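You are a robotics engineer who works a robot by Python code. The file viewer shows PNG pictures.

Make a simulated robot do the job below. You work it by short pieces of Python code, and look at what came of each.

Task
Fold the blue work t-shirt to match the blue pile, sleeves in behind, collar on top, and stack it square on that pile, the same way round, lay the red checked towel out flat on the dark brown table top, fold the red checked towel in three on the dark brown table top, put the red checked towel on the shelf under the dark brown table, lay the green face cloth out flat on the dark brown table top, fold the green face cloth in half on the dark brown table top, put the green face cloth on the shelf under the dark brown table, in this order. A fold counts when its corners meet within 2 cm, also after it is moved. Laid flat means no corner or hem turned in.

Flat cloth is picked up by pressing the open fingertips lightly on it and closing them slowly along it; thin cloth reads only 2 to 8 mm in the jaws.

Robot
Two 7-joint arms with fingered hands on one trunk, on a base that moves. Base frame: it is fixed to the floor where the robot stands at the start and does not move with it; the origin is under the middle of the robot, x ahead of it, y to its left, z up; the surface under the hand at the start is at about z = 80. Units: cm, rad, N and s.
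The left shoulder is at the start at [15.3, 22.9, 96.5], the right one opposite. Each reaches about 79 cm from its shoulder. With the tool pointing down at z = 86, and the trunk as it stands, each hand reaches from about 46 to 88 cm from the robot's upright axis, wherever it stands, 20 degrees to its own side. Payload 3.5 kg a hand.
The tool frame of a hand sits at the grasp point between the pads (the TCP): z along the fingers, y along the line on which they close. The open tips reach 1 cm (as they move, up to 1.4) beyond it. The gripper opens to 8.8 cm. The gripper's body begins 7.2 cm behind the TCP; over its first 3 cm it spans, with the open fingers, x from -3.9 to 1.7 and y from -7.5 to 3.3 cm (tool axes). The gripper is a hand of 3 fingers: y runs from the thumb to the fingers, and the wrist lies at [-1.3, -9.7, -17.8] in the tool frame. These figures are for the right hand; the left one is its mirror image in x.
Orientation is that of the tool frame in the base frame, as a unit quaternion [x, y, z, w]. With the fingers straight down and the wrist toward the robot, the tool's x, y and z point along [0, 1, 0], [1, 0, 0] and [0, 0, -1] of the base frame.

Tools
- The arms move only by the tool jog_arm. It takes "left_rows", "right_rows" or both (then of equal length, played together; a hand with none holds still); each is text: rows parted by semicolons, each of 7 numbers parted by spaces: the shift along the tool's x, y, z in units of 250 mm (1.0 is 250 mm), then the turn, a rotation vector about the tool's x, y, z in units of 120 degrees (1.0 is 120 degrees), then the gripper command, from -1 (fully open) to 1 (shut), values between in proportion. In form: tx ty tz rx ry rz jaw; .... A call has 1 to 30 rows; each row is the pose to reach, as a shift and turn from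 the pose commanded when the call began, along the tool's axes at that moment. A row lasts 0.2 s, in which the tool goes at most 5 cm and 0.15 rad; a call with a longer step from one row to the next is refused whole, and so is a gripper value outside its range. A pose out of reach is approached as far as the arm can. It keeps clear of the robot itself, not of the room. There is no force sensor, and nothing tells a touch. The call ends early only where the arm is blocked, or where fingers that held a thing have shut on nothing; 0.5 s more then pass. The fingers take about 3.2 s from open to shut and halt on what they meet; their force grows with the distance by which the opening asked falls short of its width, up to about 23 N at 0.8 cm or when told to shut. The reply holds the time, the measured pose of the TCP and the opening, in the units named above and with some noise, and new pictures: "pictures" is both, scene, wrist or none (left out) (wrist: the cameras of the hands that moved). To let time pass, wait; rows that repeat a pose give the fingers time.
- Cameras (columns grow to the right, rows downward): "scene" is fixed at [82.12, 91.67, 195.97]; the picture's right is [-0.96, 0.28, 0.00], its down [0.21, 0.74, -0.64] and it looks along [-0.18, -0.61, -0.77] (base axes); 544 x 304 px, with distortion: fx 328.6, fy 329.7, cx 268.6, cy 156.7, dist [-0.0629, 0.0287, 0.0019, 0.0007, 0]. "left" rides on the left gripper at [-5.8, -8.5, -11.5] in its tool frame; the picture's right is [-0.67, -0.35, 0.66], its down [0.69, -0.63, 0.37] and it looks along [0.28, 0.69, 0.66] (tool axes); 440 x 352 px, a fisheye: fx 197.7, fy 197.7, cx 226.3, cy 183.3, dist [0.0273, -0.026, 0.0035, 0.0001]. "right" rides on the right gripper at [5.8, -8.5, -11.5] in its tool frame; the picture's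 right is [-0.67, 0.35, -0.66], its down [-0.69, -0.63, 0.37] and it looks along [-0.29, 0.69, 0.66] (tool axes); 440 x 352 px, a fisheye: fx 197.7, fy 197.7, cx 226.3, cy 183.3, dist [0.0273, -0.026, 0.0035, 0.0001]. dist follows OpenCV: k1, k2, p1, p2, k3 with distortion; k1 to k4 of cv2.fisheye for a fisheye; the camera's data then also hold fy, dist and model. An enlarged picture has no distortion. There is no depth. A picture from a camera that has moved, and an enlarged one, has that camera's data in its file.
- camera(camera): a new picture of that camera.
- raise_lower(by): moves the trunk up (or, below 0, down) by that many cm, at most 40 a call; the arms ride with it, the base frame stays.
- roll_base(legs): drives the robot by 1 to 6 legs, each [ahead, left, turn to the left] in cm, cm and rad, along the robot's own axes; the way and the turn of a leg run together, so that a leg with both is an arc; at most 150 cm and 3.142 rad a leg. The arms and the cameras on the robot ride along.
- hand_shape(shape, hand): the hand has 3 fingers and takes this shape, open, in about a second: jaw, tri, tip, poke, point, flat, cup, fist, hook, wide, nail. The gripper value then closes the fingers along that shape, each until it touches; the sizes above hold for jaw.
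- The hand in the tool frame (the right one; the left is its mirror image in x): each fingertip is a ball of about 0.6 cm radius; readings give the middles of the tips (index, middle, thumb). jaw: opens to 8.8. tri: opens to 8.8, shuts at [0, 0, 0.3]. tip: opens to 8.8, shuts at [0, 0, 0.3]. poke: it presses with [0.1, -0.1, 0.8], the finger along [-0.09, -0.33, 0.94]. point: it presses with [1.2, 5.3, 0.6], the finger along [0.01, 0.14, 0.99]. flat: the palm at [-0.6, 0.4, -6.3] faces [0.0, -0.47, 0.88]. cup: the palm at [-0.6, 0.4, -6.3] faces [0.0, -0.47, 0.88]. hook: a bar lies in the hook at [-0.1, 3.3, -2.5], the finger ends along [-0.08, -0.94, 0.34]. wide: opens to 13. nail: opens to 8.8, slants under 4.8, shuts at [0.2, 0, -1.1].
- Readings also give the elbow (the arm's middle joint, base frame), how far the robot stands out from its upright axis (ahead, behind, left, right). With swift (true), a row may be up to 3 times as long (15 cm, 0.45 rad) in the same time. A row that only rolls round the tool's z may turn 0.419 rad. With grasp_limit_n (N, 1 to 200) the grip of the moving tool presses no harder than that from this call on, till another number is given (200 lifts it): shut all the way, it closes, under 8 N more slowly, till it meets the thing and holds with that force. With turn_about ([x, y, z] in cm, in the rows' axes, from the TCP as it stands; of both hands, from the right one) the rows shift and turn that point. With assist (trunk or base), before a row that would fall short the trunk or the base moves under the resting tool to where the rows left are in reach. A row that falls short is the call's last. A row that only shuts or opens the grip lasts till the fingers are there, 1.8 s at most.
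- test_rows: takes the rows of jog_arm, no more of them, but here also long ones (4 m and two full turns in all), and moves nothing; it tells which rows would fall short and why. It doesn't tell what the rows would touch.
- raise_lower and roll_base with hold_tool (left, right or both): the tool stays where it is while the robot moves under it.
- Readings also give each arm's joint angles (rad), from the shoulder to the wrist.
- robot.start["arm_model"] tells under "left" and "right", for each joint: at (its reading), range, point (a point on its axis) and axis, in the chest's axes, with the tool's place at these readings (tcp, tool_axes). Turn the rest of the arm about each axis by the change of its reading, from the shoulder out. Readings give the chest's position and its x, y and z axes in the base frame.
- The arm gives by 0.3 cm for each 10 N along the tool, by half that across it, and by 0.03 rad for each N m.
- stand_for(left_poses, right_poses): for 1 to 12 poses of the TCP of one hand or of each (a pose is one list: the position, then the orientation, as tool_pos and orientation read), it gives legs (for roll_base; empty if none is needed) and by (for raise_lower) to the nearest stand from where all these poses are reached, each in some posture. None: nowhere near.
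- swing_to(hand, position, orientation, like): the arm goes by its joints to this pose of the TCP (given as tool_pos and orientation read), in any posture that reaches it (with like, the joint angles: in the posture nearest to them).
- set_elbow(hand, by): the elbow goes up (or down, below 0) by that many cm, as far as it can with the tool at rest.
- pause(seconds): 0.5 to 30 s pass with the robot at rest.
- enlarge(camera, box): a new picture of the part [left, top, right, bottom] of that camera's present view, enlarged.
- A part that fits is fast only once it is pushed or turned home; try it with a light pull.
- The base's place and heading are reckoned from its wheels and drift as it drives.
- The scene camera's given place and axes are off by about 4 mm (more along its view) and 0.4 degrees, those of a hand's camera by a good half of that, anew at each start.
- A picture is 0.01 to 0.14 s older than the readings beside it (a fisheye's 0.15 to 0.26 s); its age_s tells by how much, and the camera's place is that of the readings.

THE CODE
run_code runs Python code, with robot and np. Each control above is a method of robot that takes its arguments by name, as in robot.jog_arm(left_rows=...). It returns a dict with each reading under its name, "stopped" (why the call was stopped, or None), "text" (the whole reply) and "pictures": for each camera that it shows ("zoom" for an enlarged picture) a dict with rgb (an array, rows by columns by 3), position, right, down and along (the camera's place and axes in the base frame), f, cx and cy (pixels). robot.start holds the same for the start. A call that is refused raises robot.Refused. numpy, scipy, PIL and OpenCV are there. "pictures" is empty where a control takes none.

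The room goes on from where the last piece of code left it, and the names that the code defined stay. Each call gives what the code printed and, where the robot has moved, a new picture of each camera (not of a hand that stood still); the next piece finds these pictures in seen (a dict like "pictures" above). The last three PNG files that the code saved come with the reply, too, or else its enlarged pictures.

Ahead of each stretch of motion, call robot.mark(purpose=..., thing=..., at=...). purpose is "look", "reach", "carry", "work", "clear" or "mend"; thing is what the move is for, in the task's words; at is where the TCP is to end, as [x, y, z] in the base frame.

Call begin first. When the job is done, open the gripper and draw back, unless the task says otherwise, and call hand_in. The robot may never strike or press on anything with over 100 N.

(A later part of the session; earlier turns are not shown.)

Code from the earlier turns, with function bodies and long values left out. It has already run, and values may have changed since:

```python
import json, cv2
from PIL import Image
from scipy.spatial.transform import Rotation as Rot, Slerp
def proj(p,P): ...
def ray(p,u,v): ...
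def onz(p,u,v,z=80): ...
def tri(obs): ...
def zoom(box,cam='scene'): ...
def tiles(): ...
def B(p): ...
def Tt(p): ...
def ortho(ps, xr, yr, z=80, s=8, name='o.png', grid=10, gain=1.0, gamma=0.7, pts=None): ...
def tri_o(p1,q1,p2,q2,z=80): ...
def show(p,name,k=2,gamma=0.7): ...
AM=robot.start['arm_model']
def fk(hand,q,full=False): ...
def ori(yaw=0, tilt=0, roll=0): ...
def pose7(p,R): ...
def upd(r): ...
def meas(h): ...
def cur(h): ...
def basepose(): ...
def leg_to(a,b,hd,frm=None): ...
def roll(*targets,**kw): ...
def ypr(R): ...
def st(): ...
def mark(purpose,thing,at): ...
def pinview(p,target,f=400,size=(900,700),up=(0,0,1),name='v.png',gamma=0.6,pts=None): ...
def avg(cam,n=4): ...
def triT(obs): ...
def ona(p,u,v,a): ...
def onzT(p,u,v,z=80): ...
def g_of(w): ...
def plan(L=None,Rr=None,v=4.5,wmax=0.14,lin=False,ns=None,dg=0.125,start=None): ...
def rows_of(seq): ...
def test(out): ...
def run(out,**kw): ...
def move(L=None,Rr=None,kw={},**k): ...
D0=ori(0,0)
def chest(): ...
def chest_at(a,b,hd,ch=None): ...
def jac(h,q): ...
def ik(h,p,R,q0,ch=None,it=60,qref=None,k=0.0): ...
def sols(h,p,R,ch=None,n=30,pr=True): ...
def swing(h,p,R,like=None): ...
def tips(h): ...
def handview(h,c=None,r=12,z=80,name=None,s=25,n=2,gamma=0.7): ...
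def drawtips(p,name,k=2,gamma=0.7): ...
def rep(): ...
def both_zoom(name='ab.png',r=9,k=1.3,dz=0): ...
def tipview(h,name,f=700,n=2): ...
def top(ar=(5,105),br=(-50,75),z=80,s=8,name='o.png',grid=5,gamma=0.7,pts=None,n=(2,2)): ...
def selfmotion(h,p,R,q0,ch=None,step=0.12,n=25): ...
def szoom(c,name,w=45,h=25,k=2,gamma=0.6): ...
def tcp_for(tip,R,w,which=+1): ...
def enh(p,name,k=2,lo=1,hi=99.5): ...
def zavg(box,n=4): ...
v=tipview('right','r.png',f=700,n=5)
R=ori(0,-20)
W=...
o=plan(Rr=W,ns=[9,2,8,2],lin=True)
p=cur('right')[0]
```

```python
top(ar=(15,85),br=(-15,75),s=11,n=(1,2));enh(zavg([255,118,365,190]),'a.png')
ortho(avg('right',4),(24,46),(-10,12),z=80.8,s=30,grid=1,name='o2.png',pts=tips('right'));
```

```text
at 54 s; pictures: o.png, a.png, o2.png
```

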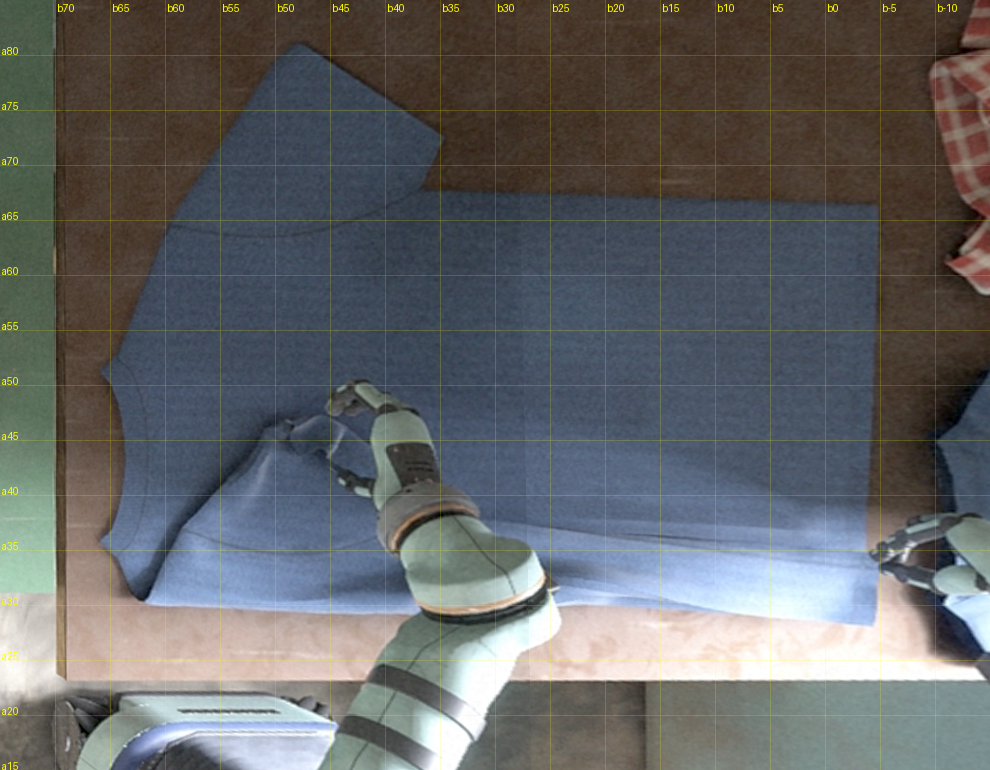

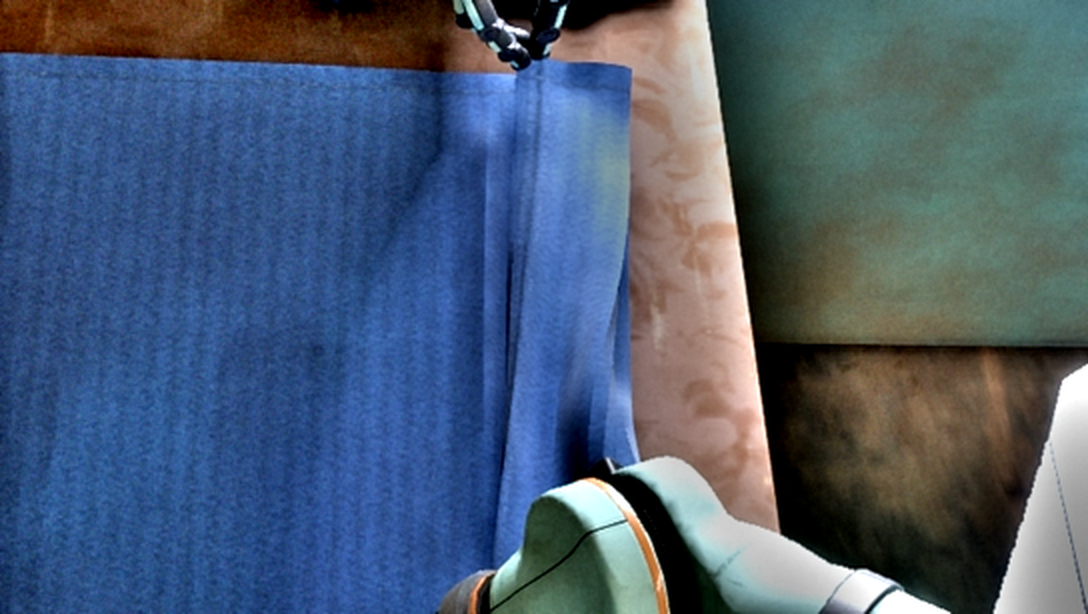

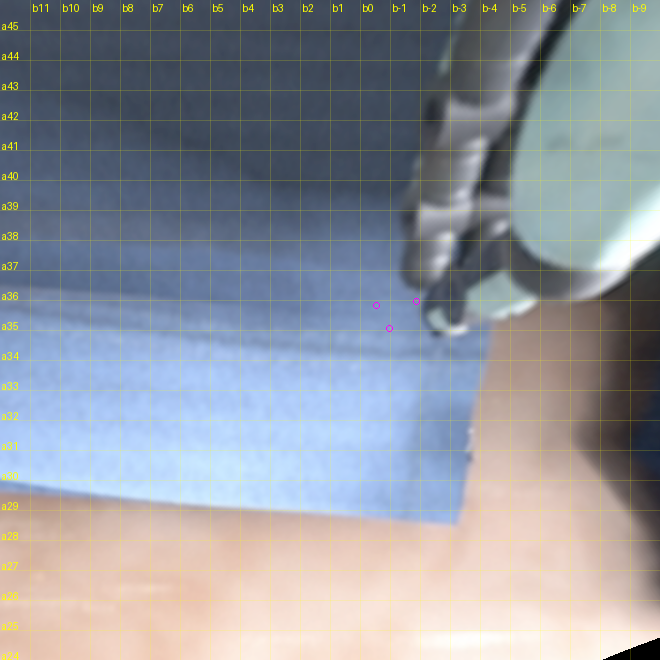

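```python
q=ik('left',[60.5,45,91],D0,[2.0,0.8,-1.2,1.1,1.7,-1.3,1.2]);print(q[0].round(2),q[1],q[3][3].round(0))
mark('reach','blue work t-shirt, far sleeve',[78,47.5,91])
swing('left',[60.5,45,91],D0,q[0]);st()
roll((-1,25,0));st()
```

```text
[ 2.06  0.9  -1.21  0.91  1.75 -1.47  0.91] 0.0008115213327495741 [ 25.  56. 102.]
swing None [-0.03  0.01 -0.07]
left p [60.47 45.01 90.93] ytr [-0.1  0.  -0.2] w 4.39 q [ 2.05  0.93 -1.2   0.95  1.75 -1.48  0.94] elb [ 24.  57. 102.] tips [[-0.55, 2.72, 0.4], [0.84, 2.8, 0.27], [-0.01, -2.95, 0.26]]
right p [35.48 -1.04 84.88] ytr [  0.4 -14.1   0.1] w 0.0 q [ 1.56  1.44 -0.74  2.1   2.08 -1.96  1.67] elb [ 14. -25.  98.] tips [[0.47, 0.46, 0.33], [-0.87, 0.39, 0.25], [0.02, -0.28, 0.17]]
t 58.4 base [-18.4  22.6   0.3] chest [-8.7 22.6 95.2] bow 0.425 travel [-5.4, 40.1]
roll [[17.45, 2.36, -0.0045]] stopped None base [-1.  24.9  0.3]
left p [77.9  46.91 91.03] ytr [-0.2 -0.1 -0.1] w 4.39 q [ 2.05  0.93 -1.2   0.95  1.75 -1.48  0.94] elb [ 42.  59. 102.] tips [[-0.55, 2.72, 0.4], [0.84, 2.8, 0.27], [-0.01, -2.95, 0.26]]
right p [52.74  0.89 84.92] ytr [  0.1 -14.1   0. ] w 0.0 q [ 1.56  1.44 -0.74  2.1   2.08 -1.96  1.67] elb [ 32. -23.  98.] tips [[0.47, 0.46, 0.33], [-0.87, 0.39, 0.25], [0.02, -0.28, 0.17]]
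t 60.6 base [-1.  24.9  0.3] chest [ 8.7 24.7 95.2] bow 0.425 travel [-5.4, 40.0]
at 61 s; pictures: scene, right, left
```

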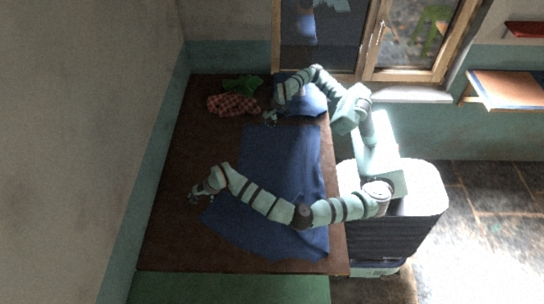

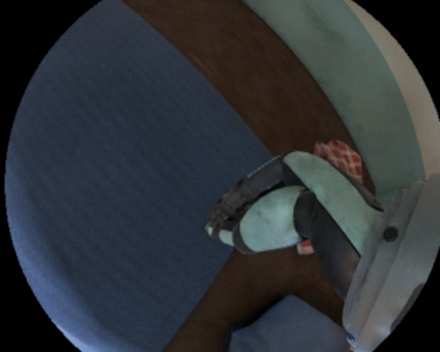

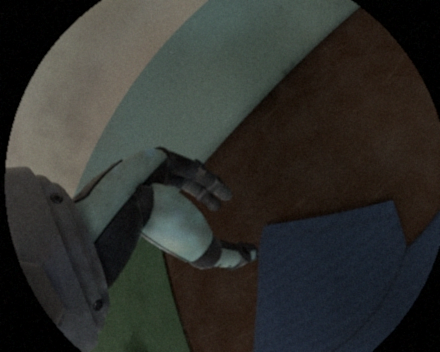

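```python
handview('left',c=[78,46],r=13,z=80.2,n=4,gamma=0.55);handview('right',c=[62,0],r=13,z=80.2,n=4,gamma=0.55);
```

```text
at 61 s; pictures: left.png, right.png
```

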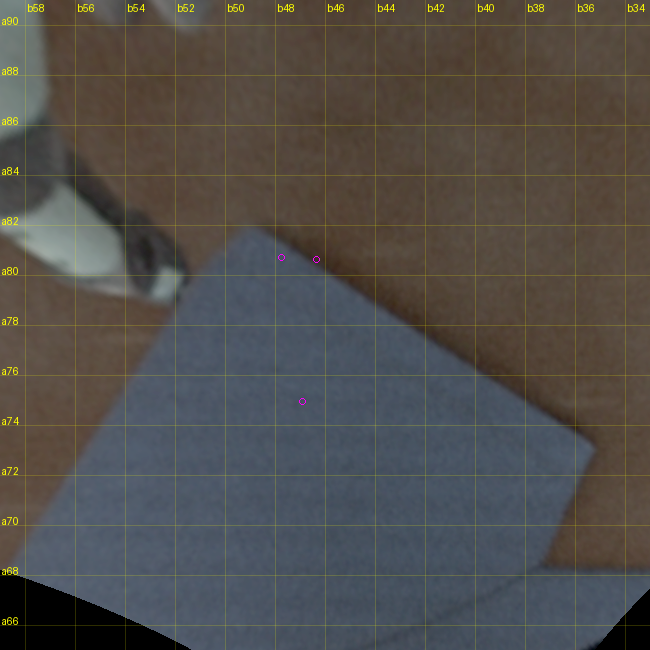

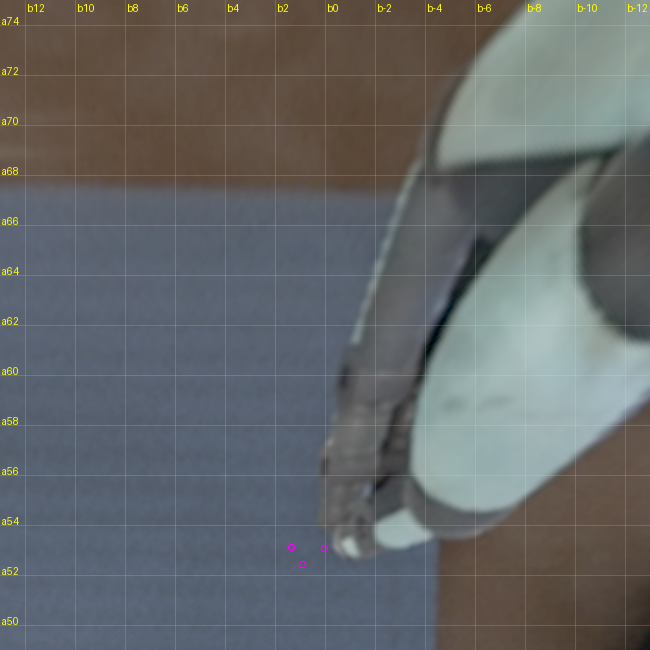

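```python
def pinch_wps(stay,R,w,z,which=-1):
    # stay: (a,b) of the tip that rests on the cloth (which=-1 thumb, +1 fingers)
    y=R[:,1].copy();y[2]=0;y/=np.linalg.norm(y);s=np.array([stay[0],stay[1],z])
    return s-which*y*(w/2+0.6), s-which*y*0.6
mark('reach','blue work t-shirt, far sleeve and hem',[80.4,48.6,80.9])
l0,l1=pinch_wps((78.3,48.6),D0,3.1,80.9);r0,r1=pinch_wps((64.2,-2.5),D0,3.0,80.9)
up=np.array([0,0,1.])
o=plan(L=[(l0+2.5*up,D0,3.1),(l0,D0,3.1)],Rr=[(r0+2.5*up,D0,3.0),(r0,D0,3.0)],ns=[6,3])
r=test(o)
if 'short' not in r['text']:
    run(o,grasp_limit_n=12);rep()
    tipview('left','l0.png');tipview('right','r0.png')
    mark('work','blue work t-shirt, pinch far sleeve and hem',l1)
    move(L=[(l1,D0,0),(None,None,0)],Rr=[(r1,D0,0),(None,None,0)],ns=[8,2],lin=True);rep()
    tipview('left','l.png');tipview('right','r.png')
def cat(names,out,cols=2):
    ims=[np.array(Image.open(n).convert('RGB')) for n in names];H=max(i.shape[0] for i in ims);W=max(i.shape[1] for i in ims)
    ims=[np.pad(i,((0,H-i.shape[0]),(0,W-i.shape[1]),(0,0))) for i in ims]
    while len(ims)%cols: ims.append(np.zeros_like(ims[0]))
    Image.fromarray(np.vstack([np.hstack(ims[i:i+cols]) for i in range(0,len(ims),cols)])).save(out)
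    import os
    for n in names: os.remove(n)
cat(['l0.png','r0.png','l.png','r.png'],'c.png');both_zoom()
```

```text
9 rows: every row is in reach
left fingertips at the last pose, as now bent (base frame): [[93.8, 21.3, 80.6], [94.2, 22.6, 80.6], [88.5, 23.5, 80.6]]
right fingertips at the last pose, as now bent (base frame): [[63.3, -21.6, 80.6], [62.8, -22.9, 80.6], [62.4, -21.8, 80.7]]
9 rows; err {'left': array([-0.03,  0.02,  0.2 ]), 'right': array([-0.03, -0.03,  0.22])} w {'left': 3.2, 'right': 2.92}
   left z 81.10 cmd 80.90 ytr [-0.09  0.02 -0.16] tipz [80.82 80.79 80.9 ] [[-0.46, 2.08, 0.28], [0.91, 2.2, 0.31], [0.04, -2.23, 0.2]] w 3.2
   right z 81.12 cmd 80.90 ytr [ 0.17 -0.09  0.07] tipz [80.81 80.81 80.88] [[0.53, 2.13, 0.31], [-0.95, 2.14, 0.31], [0.0, -2.24, 0.24]] w 2.92
10 rows; err {'left': array([ 0.06, -0.01,  0.15]), 'right': array([ 0.03, -0.03,  0.1 ])} w {'left': 0.37, 'right': 0.88}
   left z 81.05 cmd 80.90 ytr [-0.25  0.09 -0.07] tipz [80.68 80.88 80.9 ] [[-0.42, 0.62, 0.37], [1.02, 0.51, 0.17], [0.06, -0.45, 0.15]] w 0.37
   right z 81.00 cmd 80.90 ytr [ 0.17 -0.09  0.07] tipz [80.84 80.73 80.99] [[0.5, 0.8, 0.16], [-0.93, 0.65, 0.27], [0.11, -0.36, 0.01]] w 0.88
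at 66 s; pictures: scene, right, left, c.png, t.png, ab.png
```

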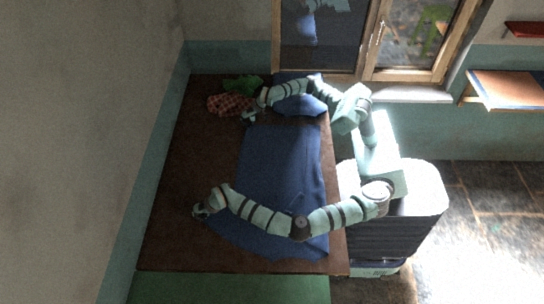

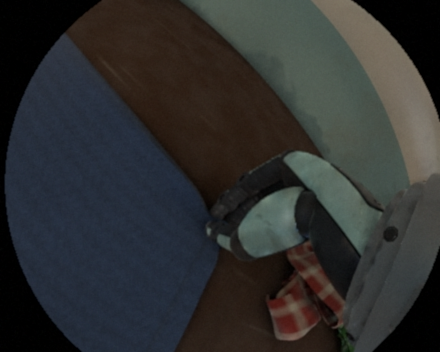

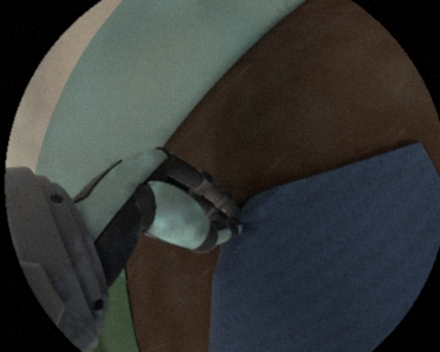

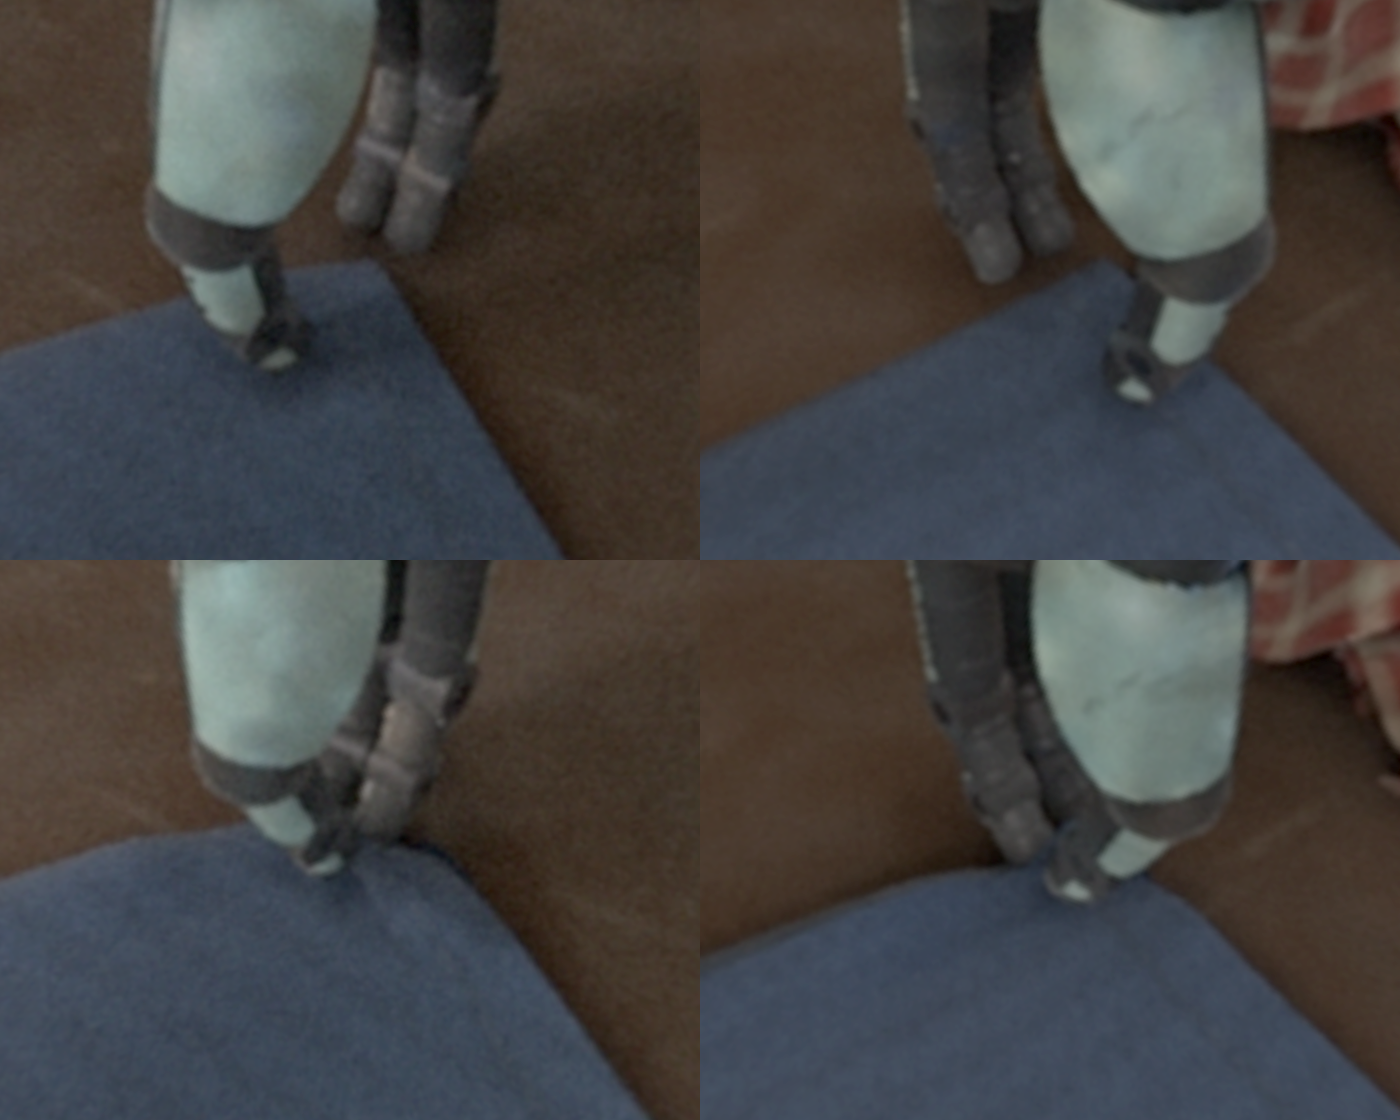

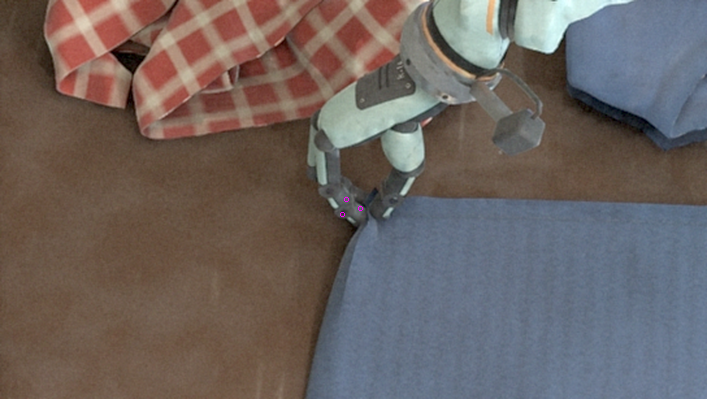

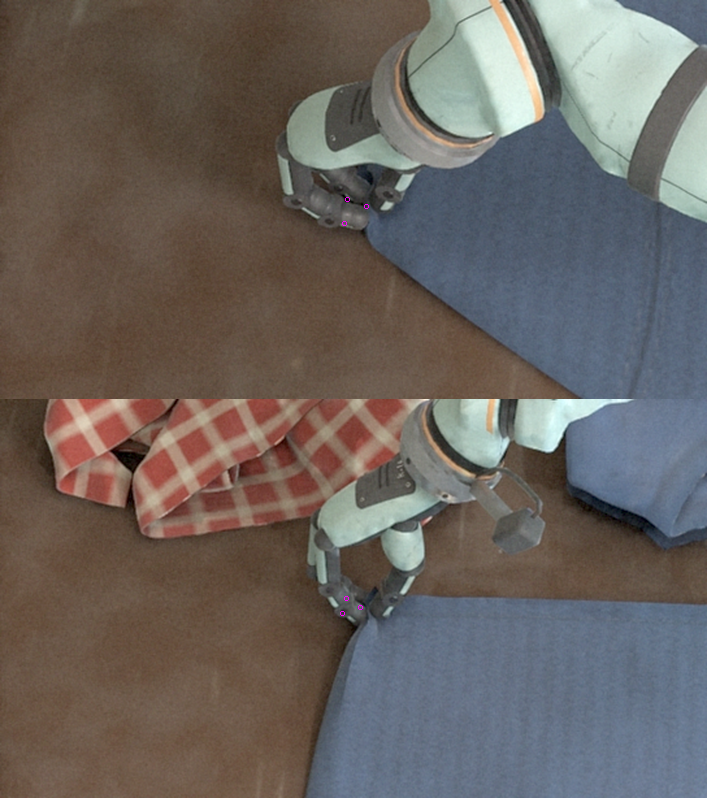

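```python
mark('work','blue work t-shirt, fold far side in',[57.5,49.2,98.5])
L=[([77.3,48.6,86],ori(0,2)),([70,48.9,94.5],ori(0,7)),([57.5,49.2,98.5],ori(0,13))]
Rr=[([64.2,-2.5,83.3],ori(0,3)),([61,-2.4,86.6],ori(0,8)),([56,-2.2,88],ori(0,15))]
o=plan(L,Rr,v=2.4);r=test(o)
if 'short' not in r['text']:
    r=run(o)
st()
```

```text
13 rows: every row is in reach
left fingertips at the last pose, as now bent (base frame): [[69.9, 29.3, 98.3], [70.3, 30.8, 98.3], [69.0, 30.1, 98.2]]
right fingertips at the last pose, as now bent (base frame): [[53.8, -18.4, 88.0], [53.3, -19.7, 88.0], [52.6, -18.4, 87.8]]
13 rows; err {'left': array([-0.01, -0.01, -0.03]), 'right': array([-0.04,  0.07,  0.07])} w {'left': 0.27, 'right': 0.44}
left p [57.49 49.19 98.47] ytr [-0. 13. -0.] w 0.27 q [ 2.11  1.61 -1.11  2.1   1.81 -1.63  1.53] elb [ 28.  73. 106.] tips [[-0.52, 0.76, 0.31], [0.99, 0.33, 0.18], [0.06, -0.45, 0.15]]
right p [55.96 -2.13 88.07] ytr [ 0.  14.8 -0.1] w 0.44 q [ 1.2   1.62 -0.43  2.3   1.49 -1.54  1.57] elb [ 26. -27.  98.] tips [[0.61, 0.65, 0.29], [-0.96, 0.52, 0.24], [0.16, -0.48, 0.01]]
t 69.5 base [-1.  24.9  0.3] chest [ 8.6 24.7 95.2] bow 0.424 travel [-5.4, 40.0]
at 70 s; pictures: scene, right, left
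```

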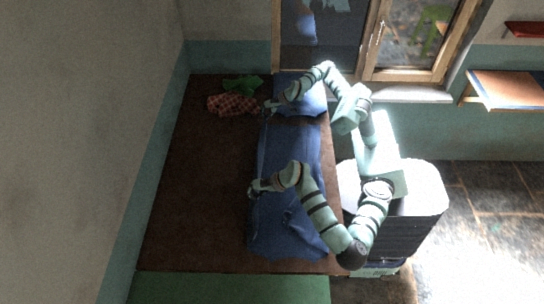

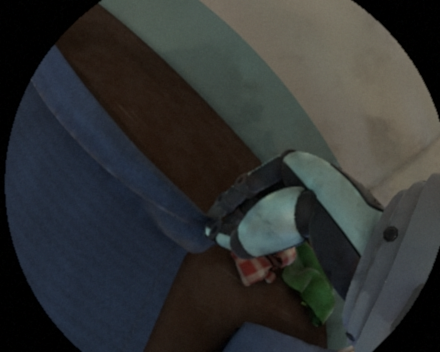

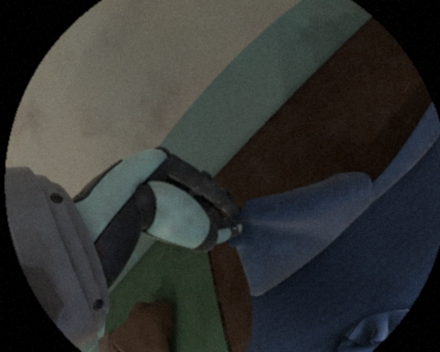

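```python
mark('work','blue work t-shirt, fold far side in',[37.8,49.9,83.5])
r=roll((-23,25,0.3),hold_tool='both');st()
L=[([45.5,49.6,94],ori(0,20)),([39.5,49.8,87.5],ori(0,26)),([38.0,49.9,83.6],ori(0,28))]
Rr=[([51.8,-2.1,86.6],ori(0,22)),([49.2,-2.0,84.2],ori(0,28)),([48.4,-2.0,82.5],ori(0,30))]
o=plan(L,Rr,v=2.2);r=test(o)
if 'short' not in r['text']: r=run(o)
st();top(ar=(15,75),br=(-15,75),s=11,n=(1,2));tipview('left','l.png',f=500);tipview('right','r.png',f=500);cat(['l.png','r.png'],'c.png')
```

```text
roll [[-21.95, 0.24, -0.0003]] stopped None base [-23.3  25.3   0.1]
left p [57.57 49.26 98.52] ytr [ 0.1 13.1 -0.1] w 0.27 q [ 2.09  1.   -1.12  1.01  1.6  -1.38  0.91] elb [ 19.  61. 104.] tips [[-0.52, 0.76, 0.31], [0.99, 0.33, 0.18], [0.06, -0.45, 0.15]]
right p [56.02 -2.1  88.07] ytr [ 0.1 15.1  0.1] w 0.44 q [ 1.58  1.01 -0.61  1.32  1.25 -1.42  0.96] elb [ 18. -15.  92.] tips [[0.61, 0.65, 0.29], [-0.96, 0.52, 0.24], [0.16, -0.48, 0.01]]
t 74.8 base [-23.3  25.3   0.1] chest [-13.2  25.   95.2] bow 0.426 travel [-5.4, 40.1]
12 rows: every row is in reach
left fingertips at the last pose, as now bent (base frame): [[51.7, 35.8, 83.6], [51.8, 37.3, 83.5], [50.7, 36.6, 83.2]]
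right fingertips at the last pose, as now bent (base frame): [[46.6, -15.8, 82.6], [46.0, -17.1, 82.6], [45.4, -15.8, 82.2]]
12 rows; err {'left': array([ 0.03,  0.  , -0.06]), 'right': array([ 0.12,  0.13, -0.04])} w {'left': 0.17, 'right': 0.44}
left p [38.03 49.9  83.54] ytr [ 0.1 28.1  0.1] w 0.17 q [ 1.6   1.62 -1.18  2.34  0.83 -1.29  1.89] elb [  6.  75. 100.] tips [[-0.66, 0.56, 0.33], [0.92, 0.42, 0.18], [-0.12, -0.54, 0.06]]
right p [48.52 -1.87 82.46] ytr [-0.1 30.1  0.3] w 0.44 q [ 1.13  1.18 -0.51  1.89  0.8  -1.23  1.32] elb [ 10. -22.  87.] tips [[0.61, 0.65, 0.29], [-0.96, 0.52, 0.24], [0.16, -0.48, 0.01]]
t 78.4 base [-23.3  25.3   0.1] chest [-13.3  25.   95.2] bow 0.425 travel [-5.4, 40.1]
at 78 s; pictures: scene, right, left, o.png, c.png
```

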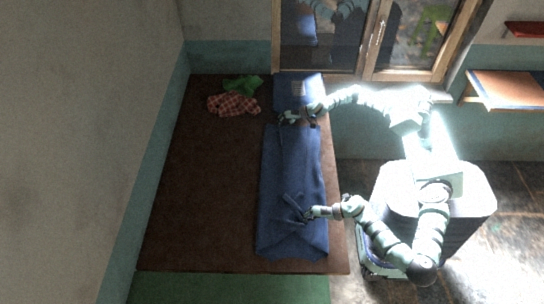

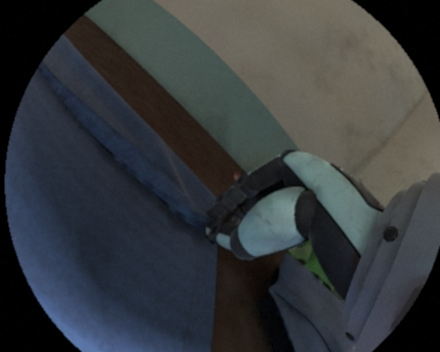

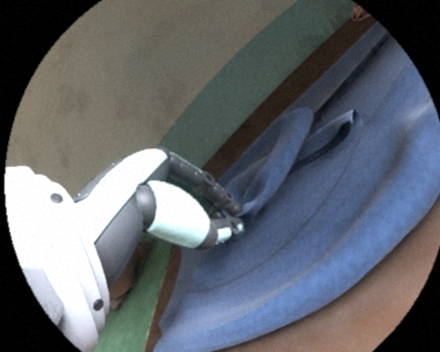

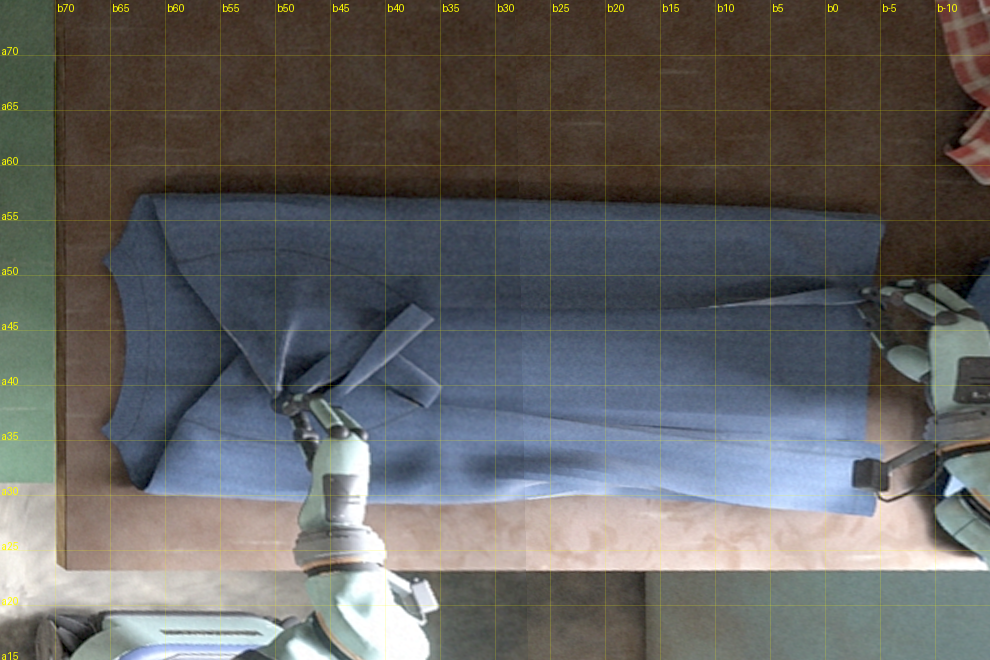

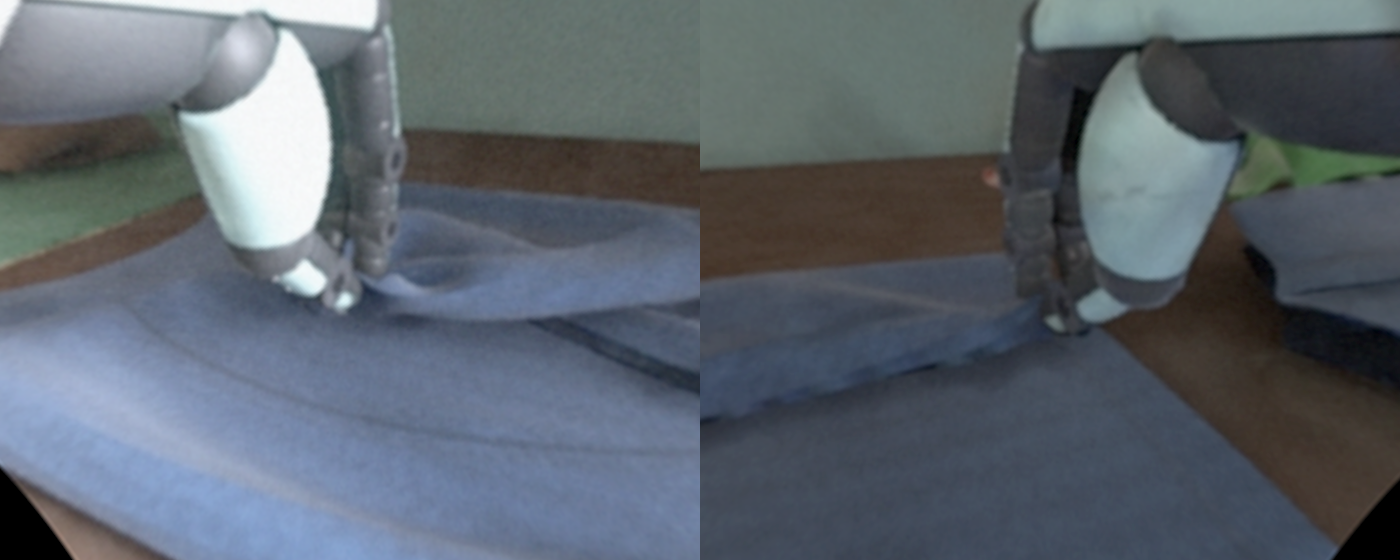

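```python
mark('clear','blue work t-shirt',[35.5,49.9,86])
pl_,Rl=cur('left');pr_,Rr_=cur('right')
o=plan(L=[(pl_+[-0.8,0,0.8],None,3.5),(pl_+[-1.5,0,2.6],ori(0,22),4.5)],Rr=[(pr_+[-0.8,0,0.8],None,3.5),(pr_+[-1.5,0,2.6],ori(0,24),4.5)],ns=[7,2])
run(o);st()
top(ar=(15,75),br=(-15,75),s=11,n=(1,2));tipview('left','l.png',f=500);tipview('right','r.png',f=500);cat(['l.png','r.png'],'c.png')
```

```text
9 rows; err {'left': array([-0.01,  0.07, -0.04]), 'right': array([ 0.1 ,  0.06, -0.03])} w {'left': 4.39, 'right': 4.35}
left p [36.49 49.97 86.16] ytr [ 0.  22.  -0.1] w 4.39 q [ 1.71  1.66 -1.15  2.34  1.13 -1.32  1.76] elb [  5.  75. 101.] tips [[-0.48, 2.82, 0.49], [0.88, 2.76, 0.32], [0.03, -2.93, 0.16]]
right p [47.   -1.94 85.07] ytr [ 0.1 24.2  0.1] w 4.35 q [ 1.22  1.24 -0.5   1.91  1.05 -1.37  1.3 ] elb [ 11. -22.  89.] tips [[0.49, 2.77, 0.3], [-0.95, 2.84, 0.38], [-0.05, -2.91, 0.18]]
t 81.2 base [-23.3  25.3   0.1] chest [-13.3  25.   95.2] bow 0.425 travel [-5.4, 40.1]
at 81 s; pictures: scene, right, left, o.png, c.png
```

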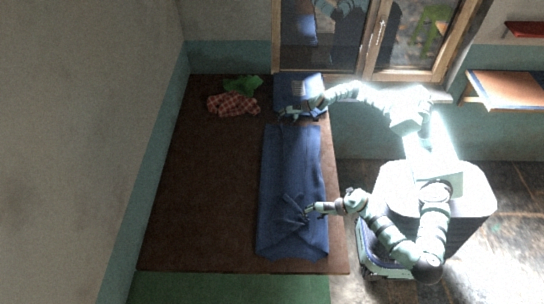

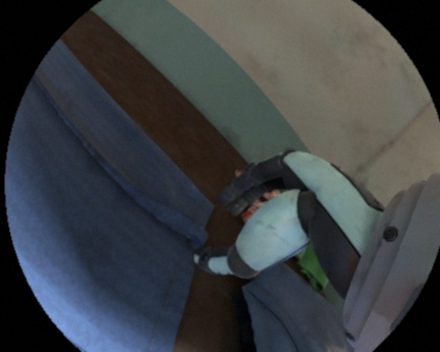

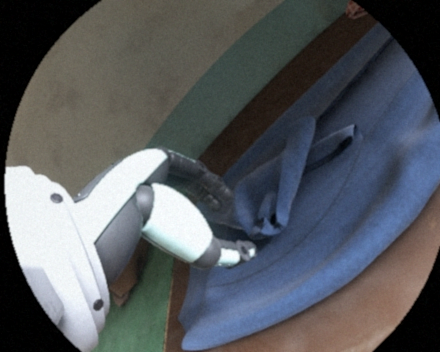

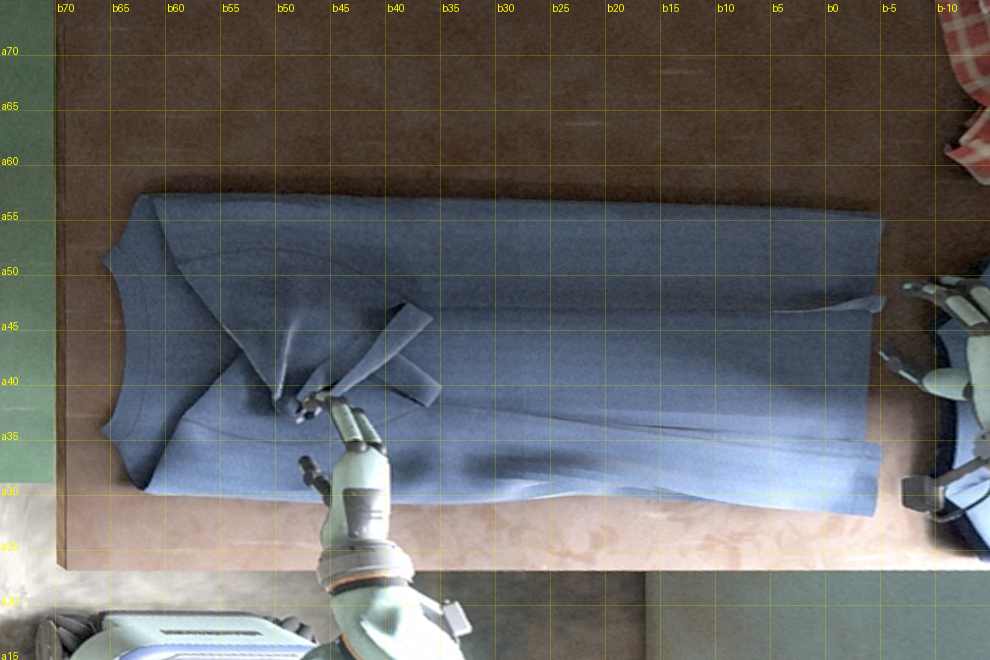

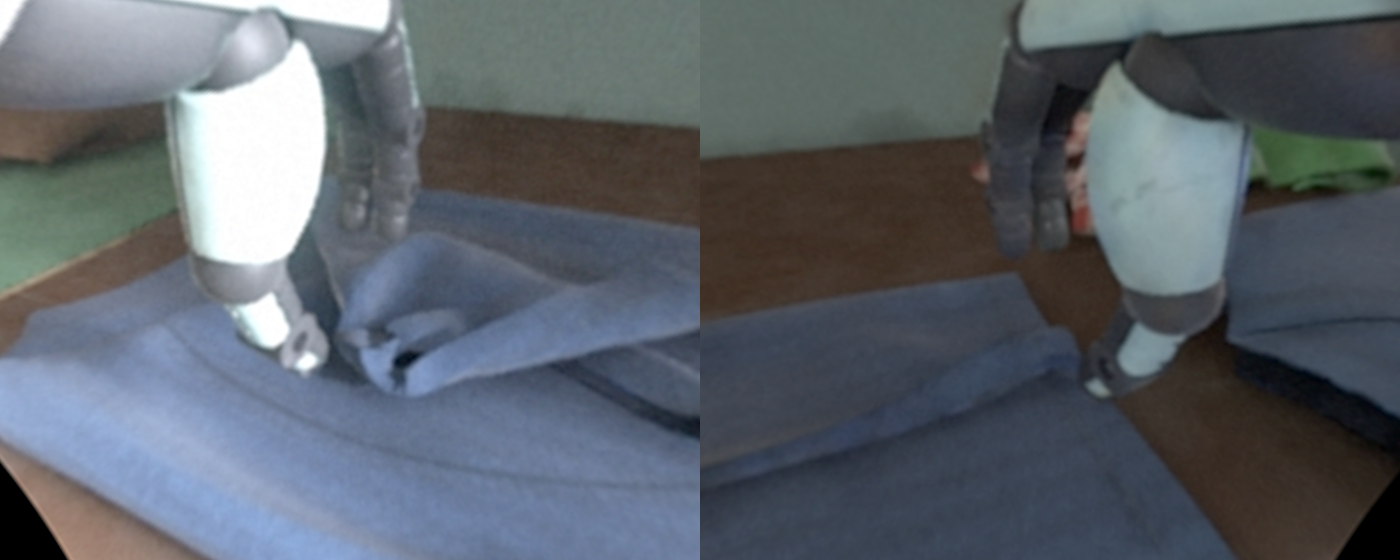

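```python
LIM={h:np.array(AM[h]['range']) for h in AM}
def margin(h,q): return np.minimum(q-LIM[h][:,0],LIM[h][:,1]-q)
QG={'left':np.array([1.9,1.0,-1.1,1.5,1.7,-1.4,1.3]),'right':np.array([1.9,1.0,-1.1,1.5,1.7,-1.4,1.3])}
def best(h,p,R,ch,q0=None):
    q,e,er,pts=ik(h,p,R,QG[h] if q0 is None else q0,ch,it=80,qref=QG[h]);return q,e+20*er,pts
def segd(P,Q):
    a=np.concatenate([np.linspace(P[i],P[i+1],6) for i in range(len(P)-1)]);b=np.concatenate([np.linspace(Q[i],Q[i+1],6) for i in range(len(Q)-1)])
    return np.linalg.norm(a[:,None]-b[None],axis=2).min()
def evalpair(base,pl,Rl,pr,Rr,ch=None):
    c=chest_at(*base,ch=ch);ql,el,Pl=best('left',pl,Rl,c);qr,er,Pr=best('right',pr,Rr,c)
    d=segd(np.vstack([Pl[2:],pl]),np.vstack([Pr[2:],pr]))
    print(base,'L e%.1f m%.2f'%(el,margin('left',ql).min()),ql.round(1),Pl[3].round(0),'| R e%.1f m%.2f'%(er,margin('right',qr).min()),qr.round(1),Pr[3].round(0),'d%.0f'%d)
print('hem yaw+90')
for base in[(-23,10,0),(-18,5,0),(-18,0,10),(-14,0,10),(-14,5,0),(-18,0,20),(-12,10,-10)]:
    evalpair(base,[33,-3,81],ori(90),[51,-3,81],ori(90))
print('hem yaw-90')
for base in[(-23,25,0),(-15,25,-20),(-15,35,-30),(-15,15,0)]:
    evalpair(base,[51,-3,81],ori(-90),[33,-3,81],ori(-90))
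print('shoulders yaw+90')
for base in[(-6,15,45),(-10,20,35),(-12,30,25),(-14,40,15),(-14,50,0)]:
    evalpair(base,[32,61,81],ori(90),[56,61,81],ori(90))
    evalpair(base,[32,55,115],ori(90,25),[56,55,115],ori(90,25))
```

```text
hem yaw+90
(-23, 10, 0) L e60.3 m0.86 [ 1.9  1.  -1.1  1.7  1.7 -1.4  1.3] [20. 47. 99.] | R e0.5 m0.23 [ 1.9  0.5 -0.4  0.3  2.  -2.  -0.7] [ 23. -14.  96.] d18
(-18, 5, 0) L e61.8 m1.01 [ 1.9  1.  -1.1  1.5  1.7 -1.4  1.3] [25. 42. 99.] | R e0.0 m0.63 [ 1.7  0.7 -0.7  1.   2.2 -1.8 -0.4] [ 27. -25.  91.] d16
(-18, 0, 10) L e61.8 m1.01 [ 1.9  1.  -1.1  1.5  1.7 -1.4  1.3] [17. 44. 99.] | R e0.0 m0.63 [ 1.6  0.9 -0.7  1.2  2.2 -1.7 -0.2] [ 30. -29.  90.] d17
(-14, 0, 10) L e64.2 m1.01 [ 1.9  1.  -1.1  1.5  1.7 -1.4  1.3] [21. 44. 99.] | R e0.0 m0.63 [ 1.5  1.  -0.7  1.5  2.2 -1.7 -0.1] [ 33. -32.  90.] d17
(-14, 5, 0) L e64.7 m1.01 [ 1.9  1.  -1.1  1.5  1.7 -1.4  1.3] [29. 42. 99.] | R e0.0 m0.61 [ 1.6  0.8 -0.7  1.3  2.2 -1.8 -0.2] [ 30. -28.  90.] d16
(-18, 0, 20) L e66.5 m1.01 [ 1.9  1.  -1.1  1.5  1.7 -1.4  1.3] [ 9. 50. 99.] | R e0.0 m0.55 [ 1.4  1.2 -0.6  1.4  2.3 -1.7 -0.2] [ 31. -31.  91.] d18
(-12, 10, -10) L e66.9 m1.01 [ 1.9  1.  -1.1  1.5  1.7 -1.4  1.3] [36. 39. 99.] | R e0.0 m0.59 [ 1.7  0.6 -0.7  1.1  2.3 -1.9 -0.3] [ 28. -25.  90.] d14
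hem yaw-90
(-23, 25, 0) L e19.4 m0.64 [ 1.9  0.2 -1.1  1.   1.6 -0.9 -0.1] [22. 41. 92.] | R e58.5 m1.01 [ 1.9  1.  -1.1  1.5  1.7 -1.4  1.3] [ 20. -12.  99.] d6
(-15, 25, -20) L e0.0 m0.74 [ 1.9  0.4 -0.9  0.8  2.  -1.5 -0.1] [36. 30. 94.] | R e44.5 m1.01 [ 1.9  1.  -1.1  1.5  1.7 -1.4  1.3] [ 12. -24.  99.] d17
(-15, 35, -30) L e0.0 m0.45 [ 1.9  0.4 -0.9  0.5  1.9 -1.4 -0.2] [35. 29. 95.] | R e36.8 m1.07 [ 1.9  1.  -1.1  1.4  1.7 -1.4  1.3] [  3. -18.  99.] d18
(-15, 15, 0) L e1.4 m0.21 [ 2.2  0.  -1.4  0.2  2.6 -1.4 -0.6] [27. 23. 97.] | R e59.1 m1.01 [ 1.9  1.  -1.1  1.5  1.7 -1.4  1.3] [ 28. -22.  99.] d7
shoulders yaw+90
(-6, 15, 45) L e32.1 m0.98 [ 1.9  1.  -1.1  1.5  1.7 -1.4  1.3] [-2. 71. 99.] | R e0.0 m0.92 [ 1.8  0.7 -0.9  1.   1.9 -1.4  0.1] [48. 25. 94.] d24
(-6, 15, 45) L e54.3 m1.01 [ 1.9  1.  -1.1  1.5  1.7 -1.4  1.3] [-2. 71. 99.] | R e0.0 m0.77 [ 2.2  0.9 -0.7  0.9  2.1 -1.6  0.2] [ 47.  21. 107.] d24
(-10, 20, 35) L e36.8 m1.07 [ 1.9  1.  -1.1  1.4  1.7 -1.4  1.3] [ 3. 75. 99.] | R e0.0 m0.50 [ 1.9  0.5 -0.9  0.5  1.9 -1.4 -0.2] [41. 28. 95.] d24
(-10, 20, 35) L e57.1 m1.01 [ 1.9  1.  -1.1  1.5  1.7 -1.4  1.3] [ 3. 75. 99.] | R e0.0 m0.31 [ 2.4  0.7 -0.6  0.3  2.1 -1.6 -0.1] [ 39.  24. 111.] d24
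(-12, 30, 25) L e44.4 m1.01 [ 1.9  1.  -1.1  1.5  1.7 -1.4  1.3] [11. 82. 99.] | R e0.0 m0.61 [ 1.9  0.5 -0.8  0.6  2.  -1.5 -0.2] [39. 29. 94.] d22
(-12, 30, 25) L e62.5 m1.01 [ 1.9  1.  -1.1  1.5  1.7 -1.4  1.3] [11. 82. 99.] | R e0.5 m0.05 [ 2.5  0.5 -0.5  0.1  2.2 -1.8 -0.3] [ 34.  28. 113.] d23
(-14, 40, 15) L e50.8 m1.01 [ 1.9  1.  -1.1  1.5  1.7 -1.4  1.3] [17. 87. 99.] | R e0.0 m0.51 [ 1.9  0.4 -0.8  0.5  2.  -1.6 -0.3] [35. 33. 95.] d20
(-14, 40, 15) L e67.3 m1.01 [ 1.9  1.  -1.1  1.5  1.7 -1.4  1.3] [17. 87. 99.] | R e2.6 m0.10 [ 2.4  0.7 -1.1  0.4  2.8 -1.6 -0.3] [ 33.  27. 111.] d21
(-14, 50, 0) L e59.7 m1.01 [ 1.9  1.  -1.1  1.5  1.7 -1.4  1.3] [29. 87. 99.] | R e1.7 m0.13 [ 2.1  0.2 -1.5  0.3  2.7 -1.4 -0.7] [30. 37. 98.] d14
(-14, 50, 0) L e55.4 m0.59 [ 2.4  1.3 -0.9  1.9  1.4 -1.8  1.2] [ 21.  92. 110.] | R e6.6 m0.14 [ 2.4  0.6 -1.   0.6  2.7 -1.5 -0.4] [ 29.  27. 109.] d23
at 81 s; pictures: none, as the robot has not moved
```

```python
def ik(h,p,R,q0,ch=None,it=80,qref=None):
    cp,cR=chest() if ch is None else ch
    pt=cR.T@(np.array(p,float)-cp);Rt=cR.T@R;q=np.array(q0,float);lim=LIM[h]
    for i in range(it):
        pc,Rc,J,pts=jac(h,q);e=np.r_[(pt-pc)/20.,Rot.from_matrix(Rt@Rc.T).as_rotvec()];ne=np.linalg.norm(e)
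        if ne<2e-4 and (qref is None or i>30): break
        e=e*min(1,0.3/(ne+1e-9));w=np.ones(7)
        for _ in range(3):
            Jw=J*w;dq=w*(Jw.T@np.linalg.solve(Jw@Jw.T+(2e-3+0.02*min(ne,0.5))*np.eye(6),e))
            if qref is not None and i<30: dq+=w*((np.eye(7)-np.linalg.pinv(Jw)@Jw)@(w*(np.array(qref)-q)))*0.2
            dq*=min(1,0.3/(np.abs(dq).max()+1e-9))
            hit=(((q<=lim[:,0]+1e-6)&(dq<0))|((q>=lim[:,1]-1e-6)&(dq>0)))&(w>0)
            if not hit.any():break
            w[hit]=0
        q=np.clip(q+dq,lim[:,0],lim[:,1])
    pc,Rc,J,pts=jac(h,q)
    return q,np.linalg.norm(pt-pc),Rot.from_matrix(Rt@Rc.T).magnitude(),pts@cR.T+cp
print('hem yaw+90')
for base in[(-23,10,0),(-18,5,0),(-18,0,10),(-14,0,10),(-14,5,0),(-18,0,20),(-12,10,-10)]:
    evalpair(base,[33,-3,81],ori(90),[51,-3,81],ori(90))
print('hem yaw-90')
for base in[(-23,25,0),(-15,25,-20),(-15,35,-30),(-15,15,0)]:
    evalpair(base,[51,-3,81],ori(-90),[33,-3,81],ori(-90))
print('shoulders yaw+90')
for base in[(-6,15,45),(-10,20,35),(-12,30,25),(-14,40,15),(-14,50,0)]:
    evalpair(base,[32,61,81],ori(90),[56,61,81],ori(90))
    evalpair(base,[32,55,115],ori(90,25),[56,55,115],ori(90,25))
```

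```text
hem yaw+90
(-23, 10, 0) L e8.7 m0.00 [ 2.6 -0.  -2.2  0.9  2.9 -1.8  3. ] [ 15.  15. 107.] | R e0.5 m0.21 [ 1.9  0.5 -0.6  0.2  2.2 -2.  -0.8] [ 23. -13.  97.] d7
(-18, 5, 0) L e8.2 m0.00 [ 2.8  0.1 -2.3  1.4  2.9 -1.5  3. ] [ 17.  13. 114.] | R e0.0 m0.63 [ 1.7  0.7 -0.7  1.   2.2 -1.8 -0.4] [ 27. -25.  91.] d17
(-18, 0, 10) L e6.3 m0.00 [ 2.8  0.  -2.2  1.3  2.9 -1.6  3. ] [ 14.  11. 113.] | R e0.0 m0.63 [ 1.6  0.9 -0.7  1.2  2.2 -1.7 -0.2] [ 30. -29.  90.] d18
(-14, 0, 10) L e7.1 m0.00 [ 2.9  0.  -2.2  1.5  2.9 -1.5  3. ] [ 16.  11. 115.] | R e0.0 m0.63 [ 1.5  1.  -0.7  1.5  2.2 -1.7 -0.1] [ 33. -32.  90.] d18
(-14, 5, 0) L e9.2 m0.00 [ 2.9  0.1 -2.3  1.6  2.9 -1.4  3. ] [ 18.  13. 117.] | R e0.0 m0.61 [ 1.6  0.8 -0.7  1.3  2.2 -1.8 -0.2] [ 30. -28.  90.] d18
(-18, 0, 20) L e5.8 m0.00 [ 2.7 -0.2 -2.   0.9  2.9 -1.9  3. ] [ 12.  12. 107.] | R e0.0 m0.55 [ 1.4  1.2 -0.6  1.4  2.3 -1.7 -0.2] [ 31. -31.  91.] d18
(-12, 10, -10) L e11.6 m0.00 [ 3.   0.2 -2.3  1.7  2.9 -1.2  3. ] [ 22.  14. 118.] | R e0.0 m0.59 [ 1.7  0.6 -0.7  1.1  2.3 -1.9 -0.3] [ 28. -25.  90.] d18
hem yaw-90
(-23, 25, 0) L e14.5 m0.34 [ 2.  -0.1 -0.9  0.4  1.9 -1.1 -0.5] [19. 32. 94.] | R e0.1 m0.00 [ 2.8  0.9 -2.6  1.9  2.4 -1.6  3. ] [ 14.  -7. 116.] d12
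(-15, 25, -20) L e0.0 m0.74 [ 1.9  0.4 -0.9  0.8  2.  -1.5 -0.1] [36. 30. 94.] | R e0.0 m0.00 [ 2.8  0.6 -2.3  1.8  2.4 -1.6  3. ] [ 14.  -7. 117.] d18
(-15, 35, -30) L e0.0 m0.45 [ 1.9  0.4 -0.9  0.5  1.9 -1.4 -0.2] [35. 29. 95.] | R e0.0 m0.05 [ 2.5  0.7 -2.   1.6  2.2 -1.9  2.9] [ 10.  -7. 110.] d17
(-15, 15, 0) L e1.8 m0.36 [ 2.   0.  -0.8  0.4  2.  -1.5 -0.4] [28. 25. 95.] | R e2.6 m0.00 [ 3.   0.6 -2.6  2.   2.6 -1.4  3. ] [ 19.  -7. 121.] d13
shoulders yaw+90
(-6, 15, 45) L e0.0 m0.17 [ 2.4  0.7 -1.9  1.7  2.1 -1.9  2.8] [  7.  63. 109.] | R e0.0 m0.92 [ 1.8  0.7 -0.9  1.   1.9 -1.4  0.1] [48. 25. 94.] d24
(-6, 15, 45) L e0.0 m0.00 [ 3.   0.5 -1.7  1.2  2.7 -2.7  2.9] [  5.  50. 121.] | R e0.0 m0.77 [ 2.2  0.9 -0.7  0.9  2.1 -1.6  0.2] [ 47.  21. 107.] d24
(-10, 20, 35) L e0.0 m0.04 [ 2.5  0.7 -2.   1.8  2.2 -1.8  3. ] [  9.  65. 111.] | R e0.0 m0.50 [ 1.9  0.5 -0.9  0.5  1.9 -1.4 -0.2] [41. 28. 95.] d23
(-10, 20, 35) L e2.6 m0.00 [ 3.   0.5 -1.8  1.1  2.9 -2.9  3. ] [  7.  53. 121.] | R e0.0 m0.31 [ 2.4  0.7 -0.6  0.3  2.1 -1.6 -0.1] [ 39.  24. 111.] d22
(-12, 30, 25) L e0.0 m0.00 [ 2.8  0.6 -2.3  1.9  2.4 -1.5  3. ] [ 13.  64. 117.] | R e0.0 m0.61 [ 1.9  0.5 -0.8  0.6  2.  -1.5 -0.2] [39. 29. 94.] d22
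(-12, 30, 25) L e9.7 m0.00 [ 3.   0.5 -1.8  1.1  2.9 -2.8  3. ] [ 10.  59. 121.] | R e0.4 m0.19 [ 2.4  0.6 -0.6  0.2  2.3 -1.7 -0.2] [ 35.  27. 112.] d19
(-14, 40, 15) L e0.0 m0.00 [ 2.9  0.4 -2.4  1.9  2.6 -1.4  3. ] [ 15.  64. 119.] | R e0.0 m0.51 [ 1.9  0.4 -0.8  0.5  2.  -1.6 -0.3] [35. 33. 95.] d19
(-14, 40, 15) L e14.9 m0.00 [ 3.   0.4 -1.9  1.   2.9 -2.8  3. ] [ 13.  62. 120.] | R e2.4 m0.00 [ 2.5  0.5 -0.4  0.   2.2 -1.9 -0.3] [ 30.  31. 113.] d15
(-14, 50, 0) L e3.0 m0.00 [ 3.   0.4 -2.5  1.9  2.9 -1.4  3. ] [ 19.  65. 120.] | R e1.8 m0.00 [ 2.1  0.  -0.6  0.   2.  -1.6 -0.7] [29. 41. 99.] d10
(-14, 50, 0) L e21.8 m0.00 [ 3.   0.4 -2.1  0.9  2.9 -2.8  3. ] [ 18.  63. 120.] | R e5.8 m0.00 [ 2.5  0.4 -0.4  0.   2.3 -1.9 -0.4] [ 26.  34. 112.] d11
at 81 s; pictures: none, as the robot has not moved
```

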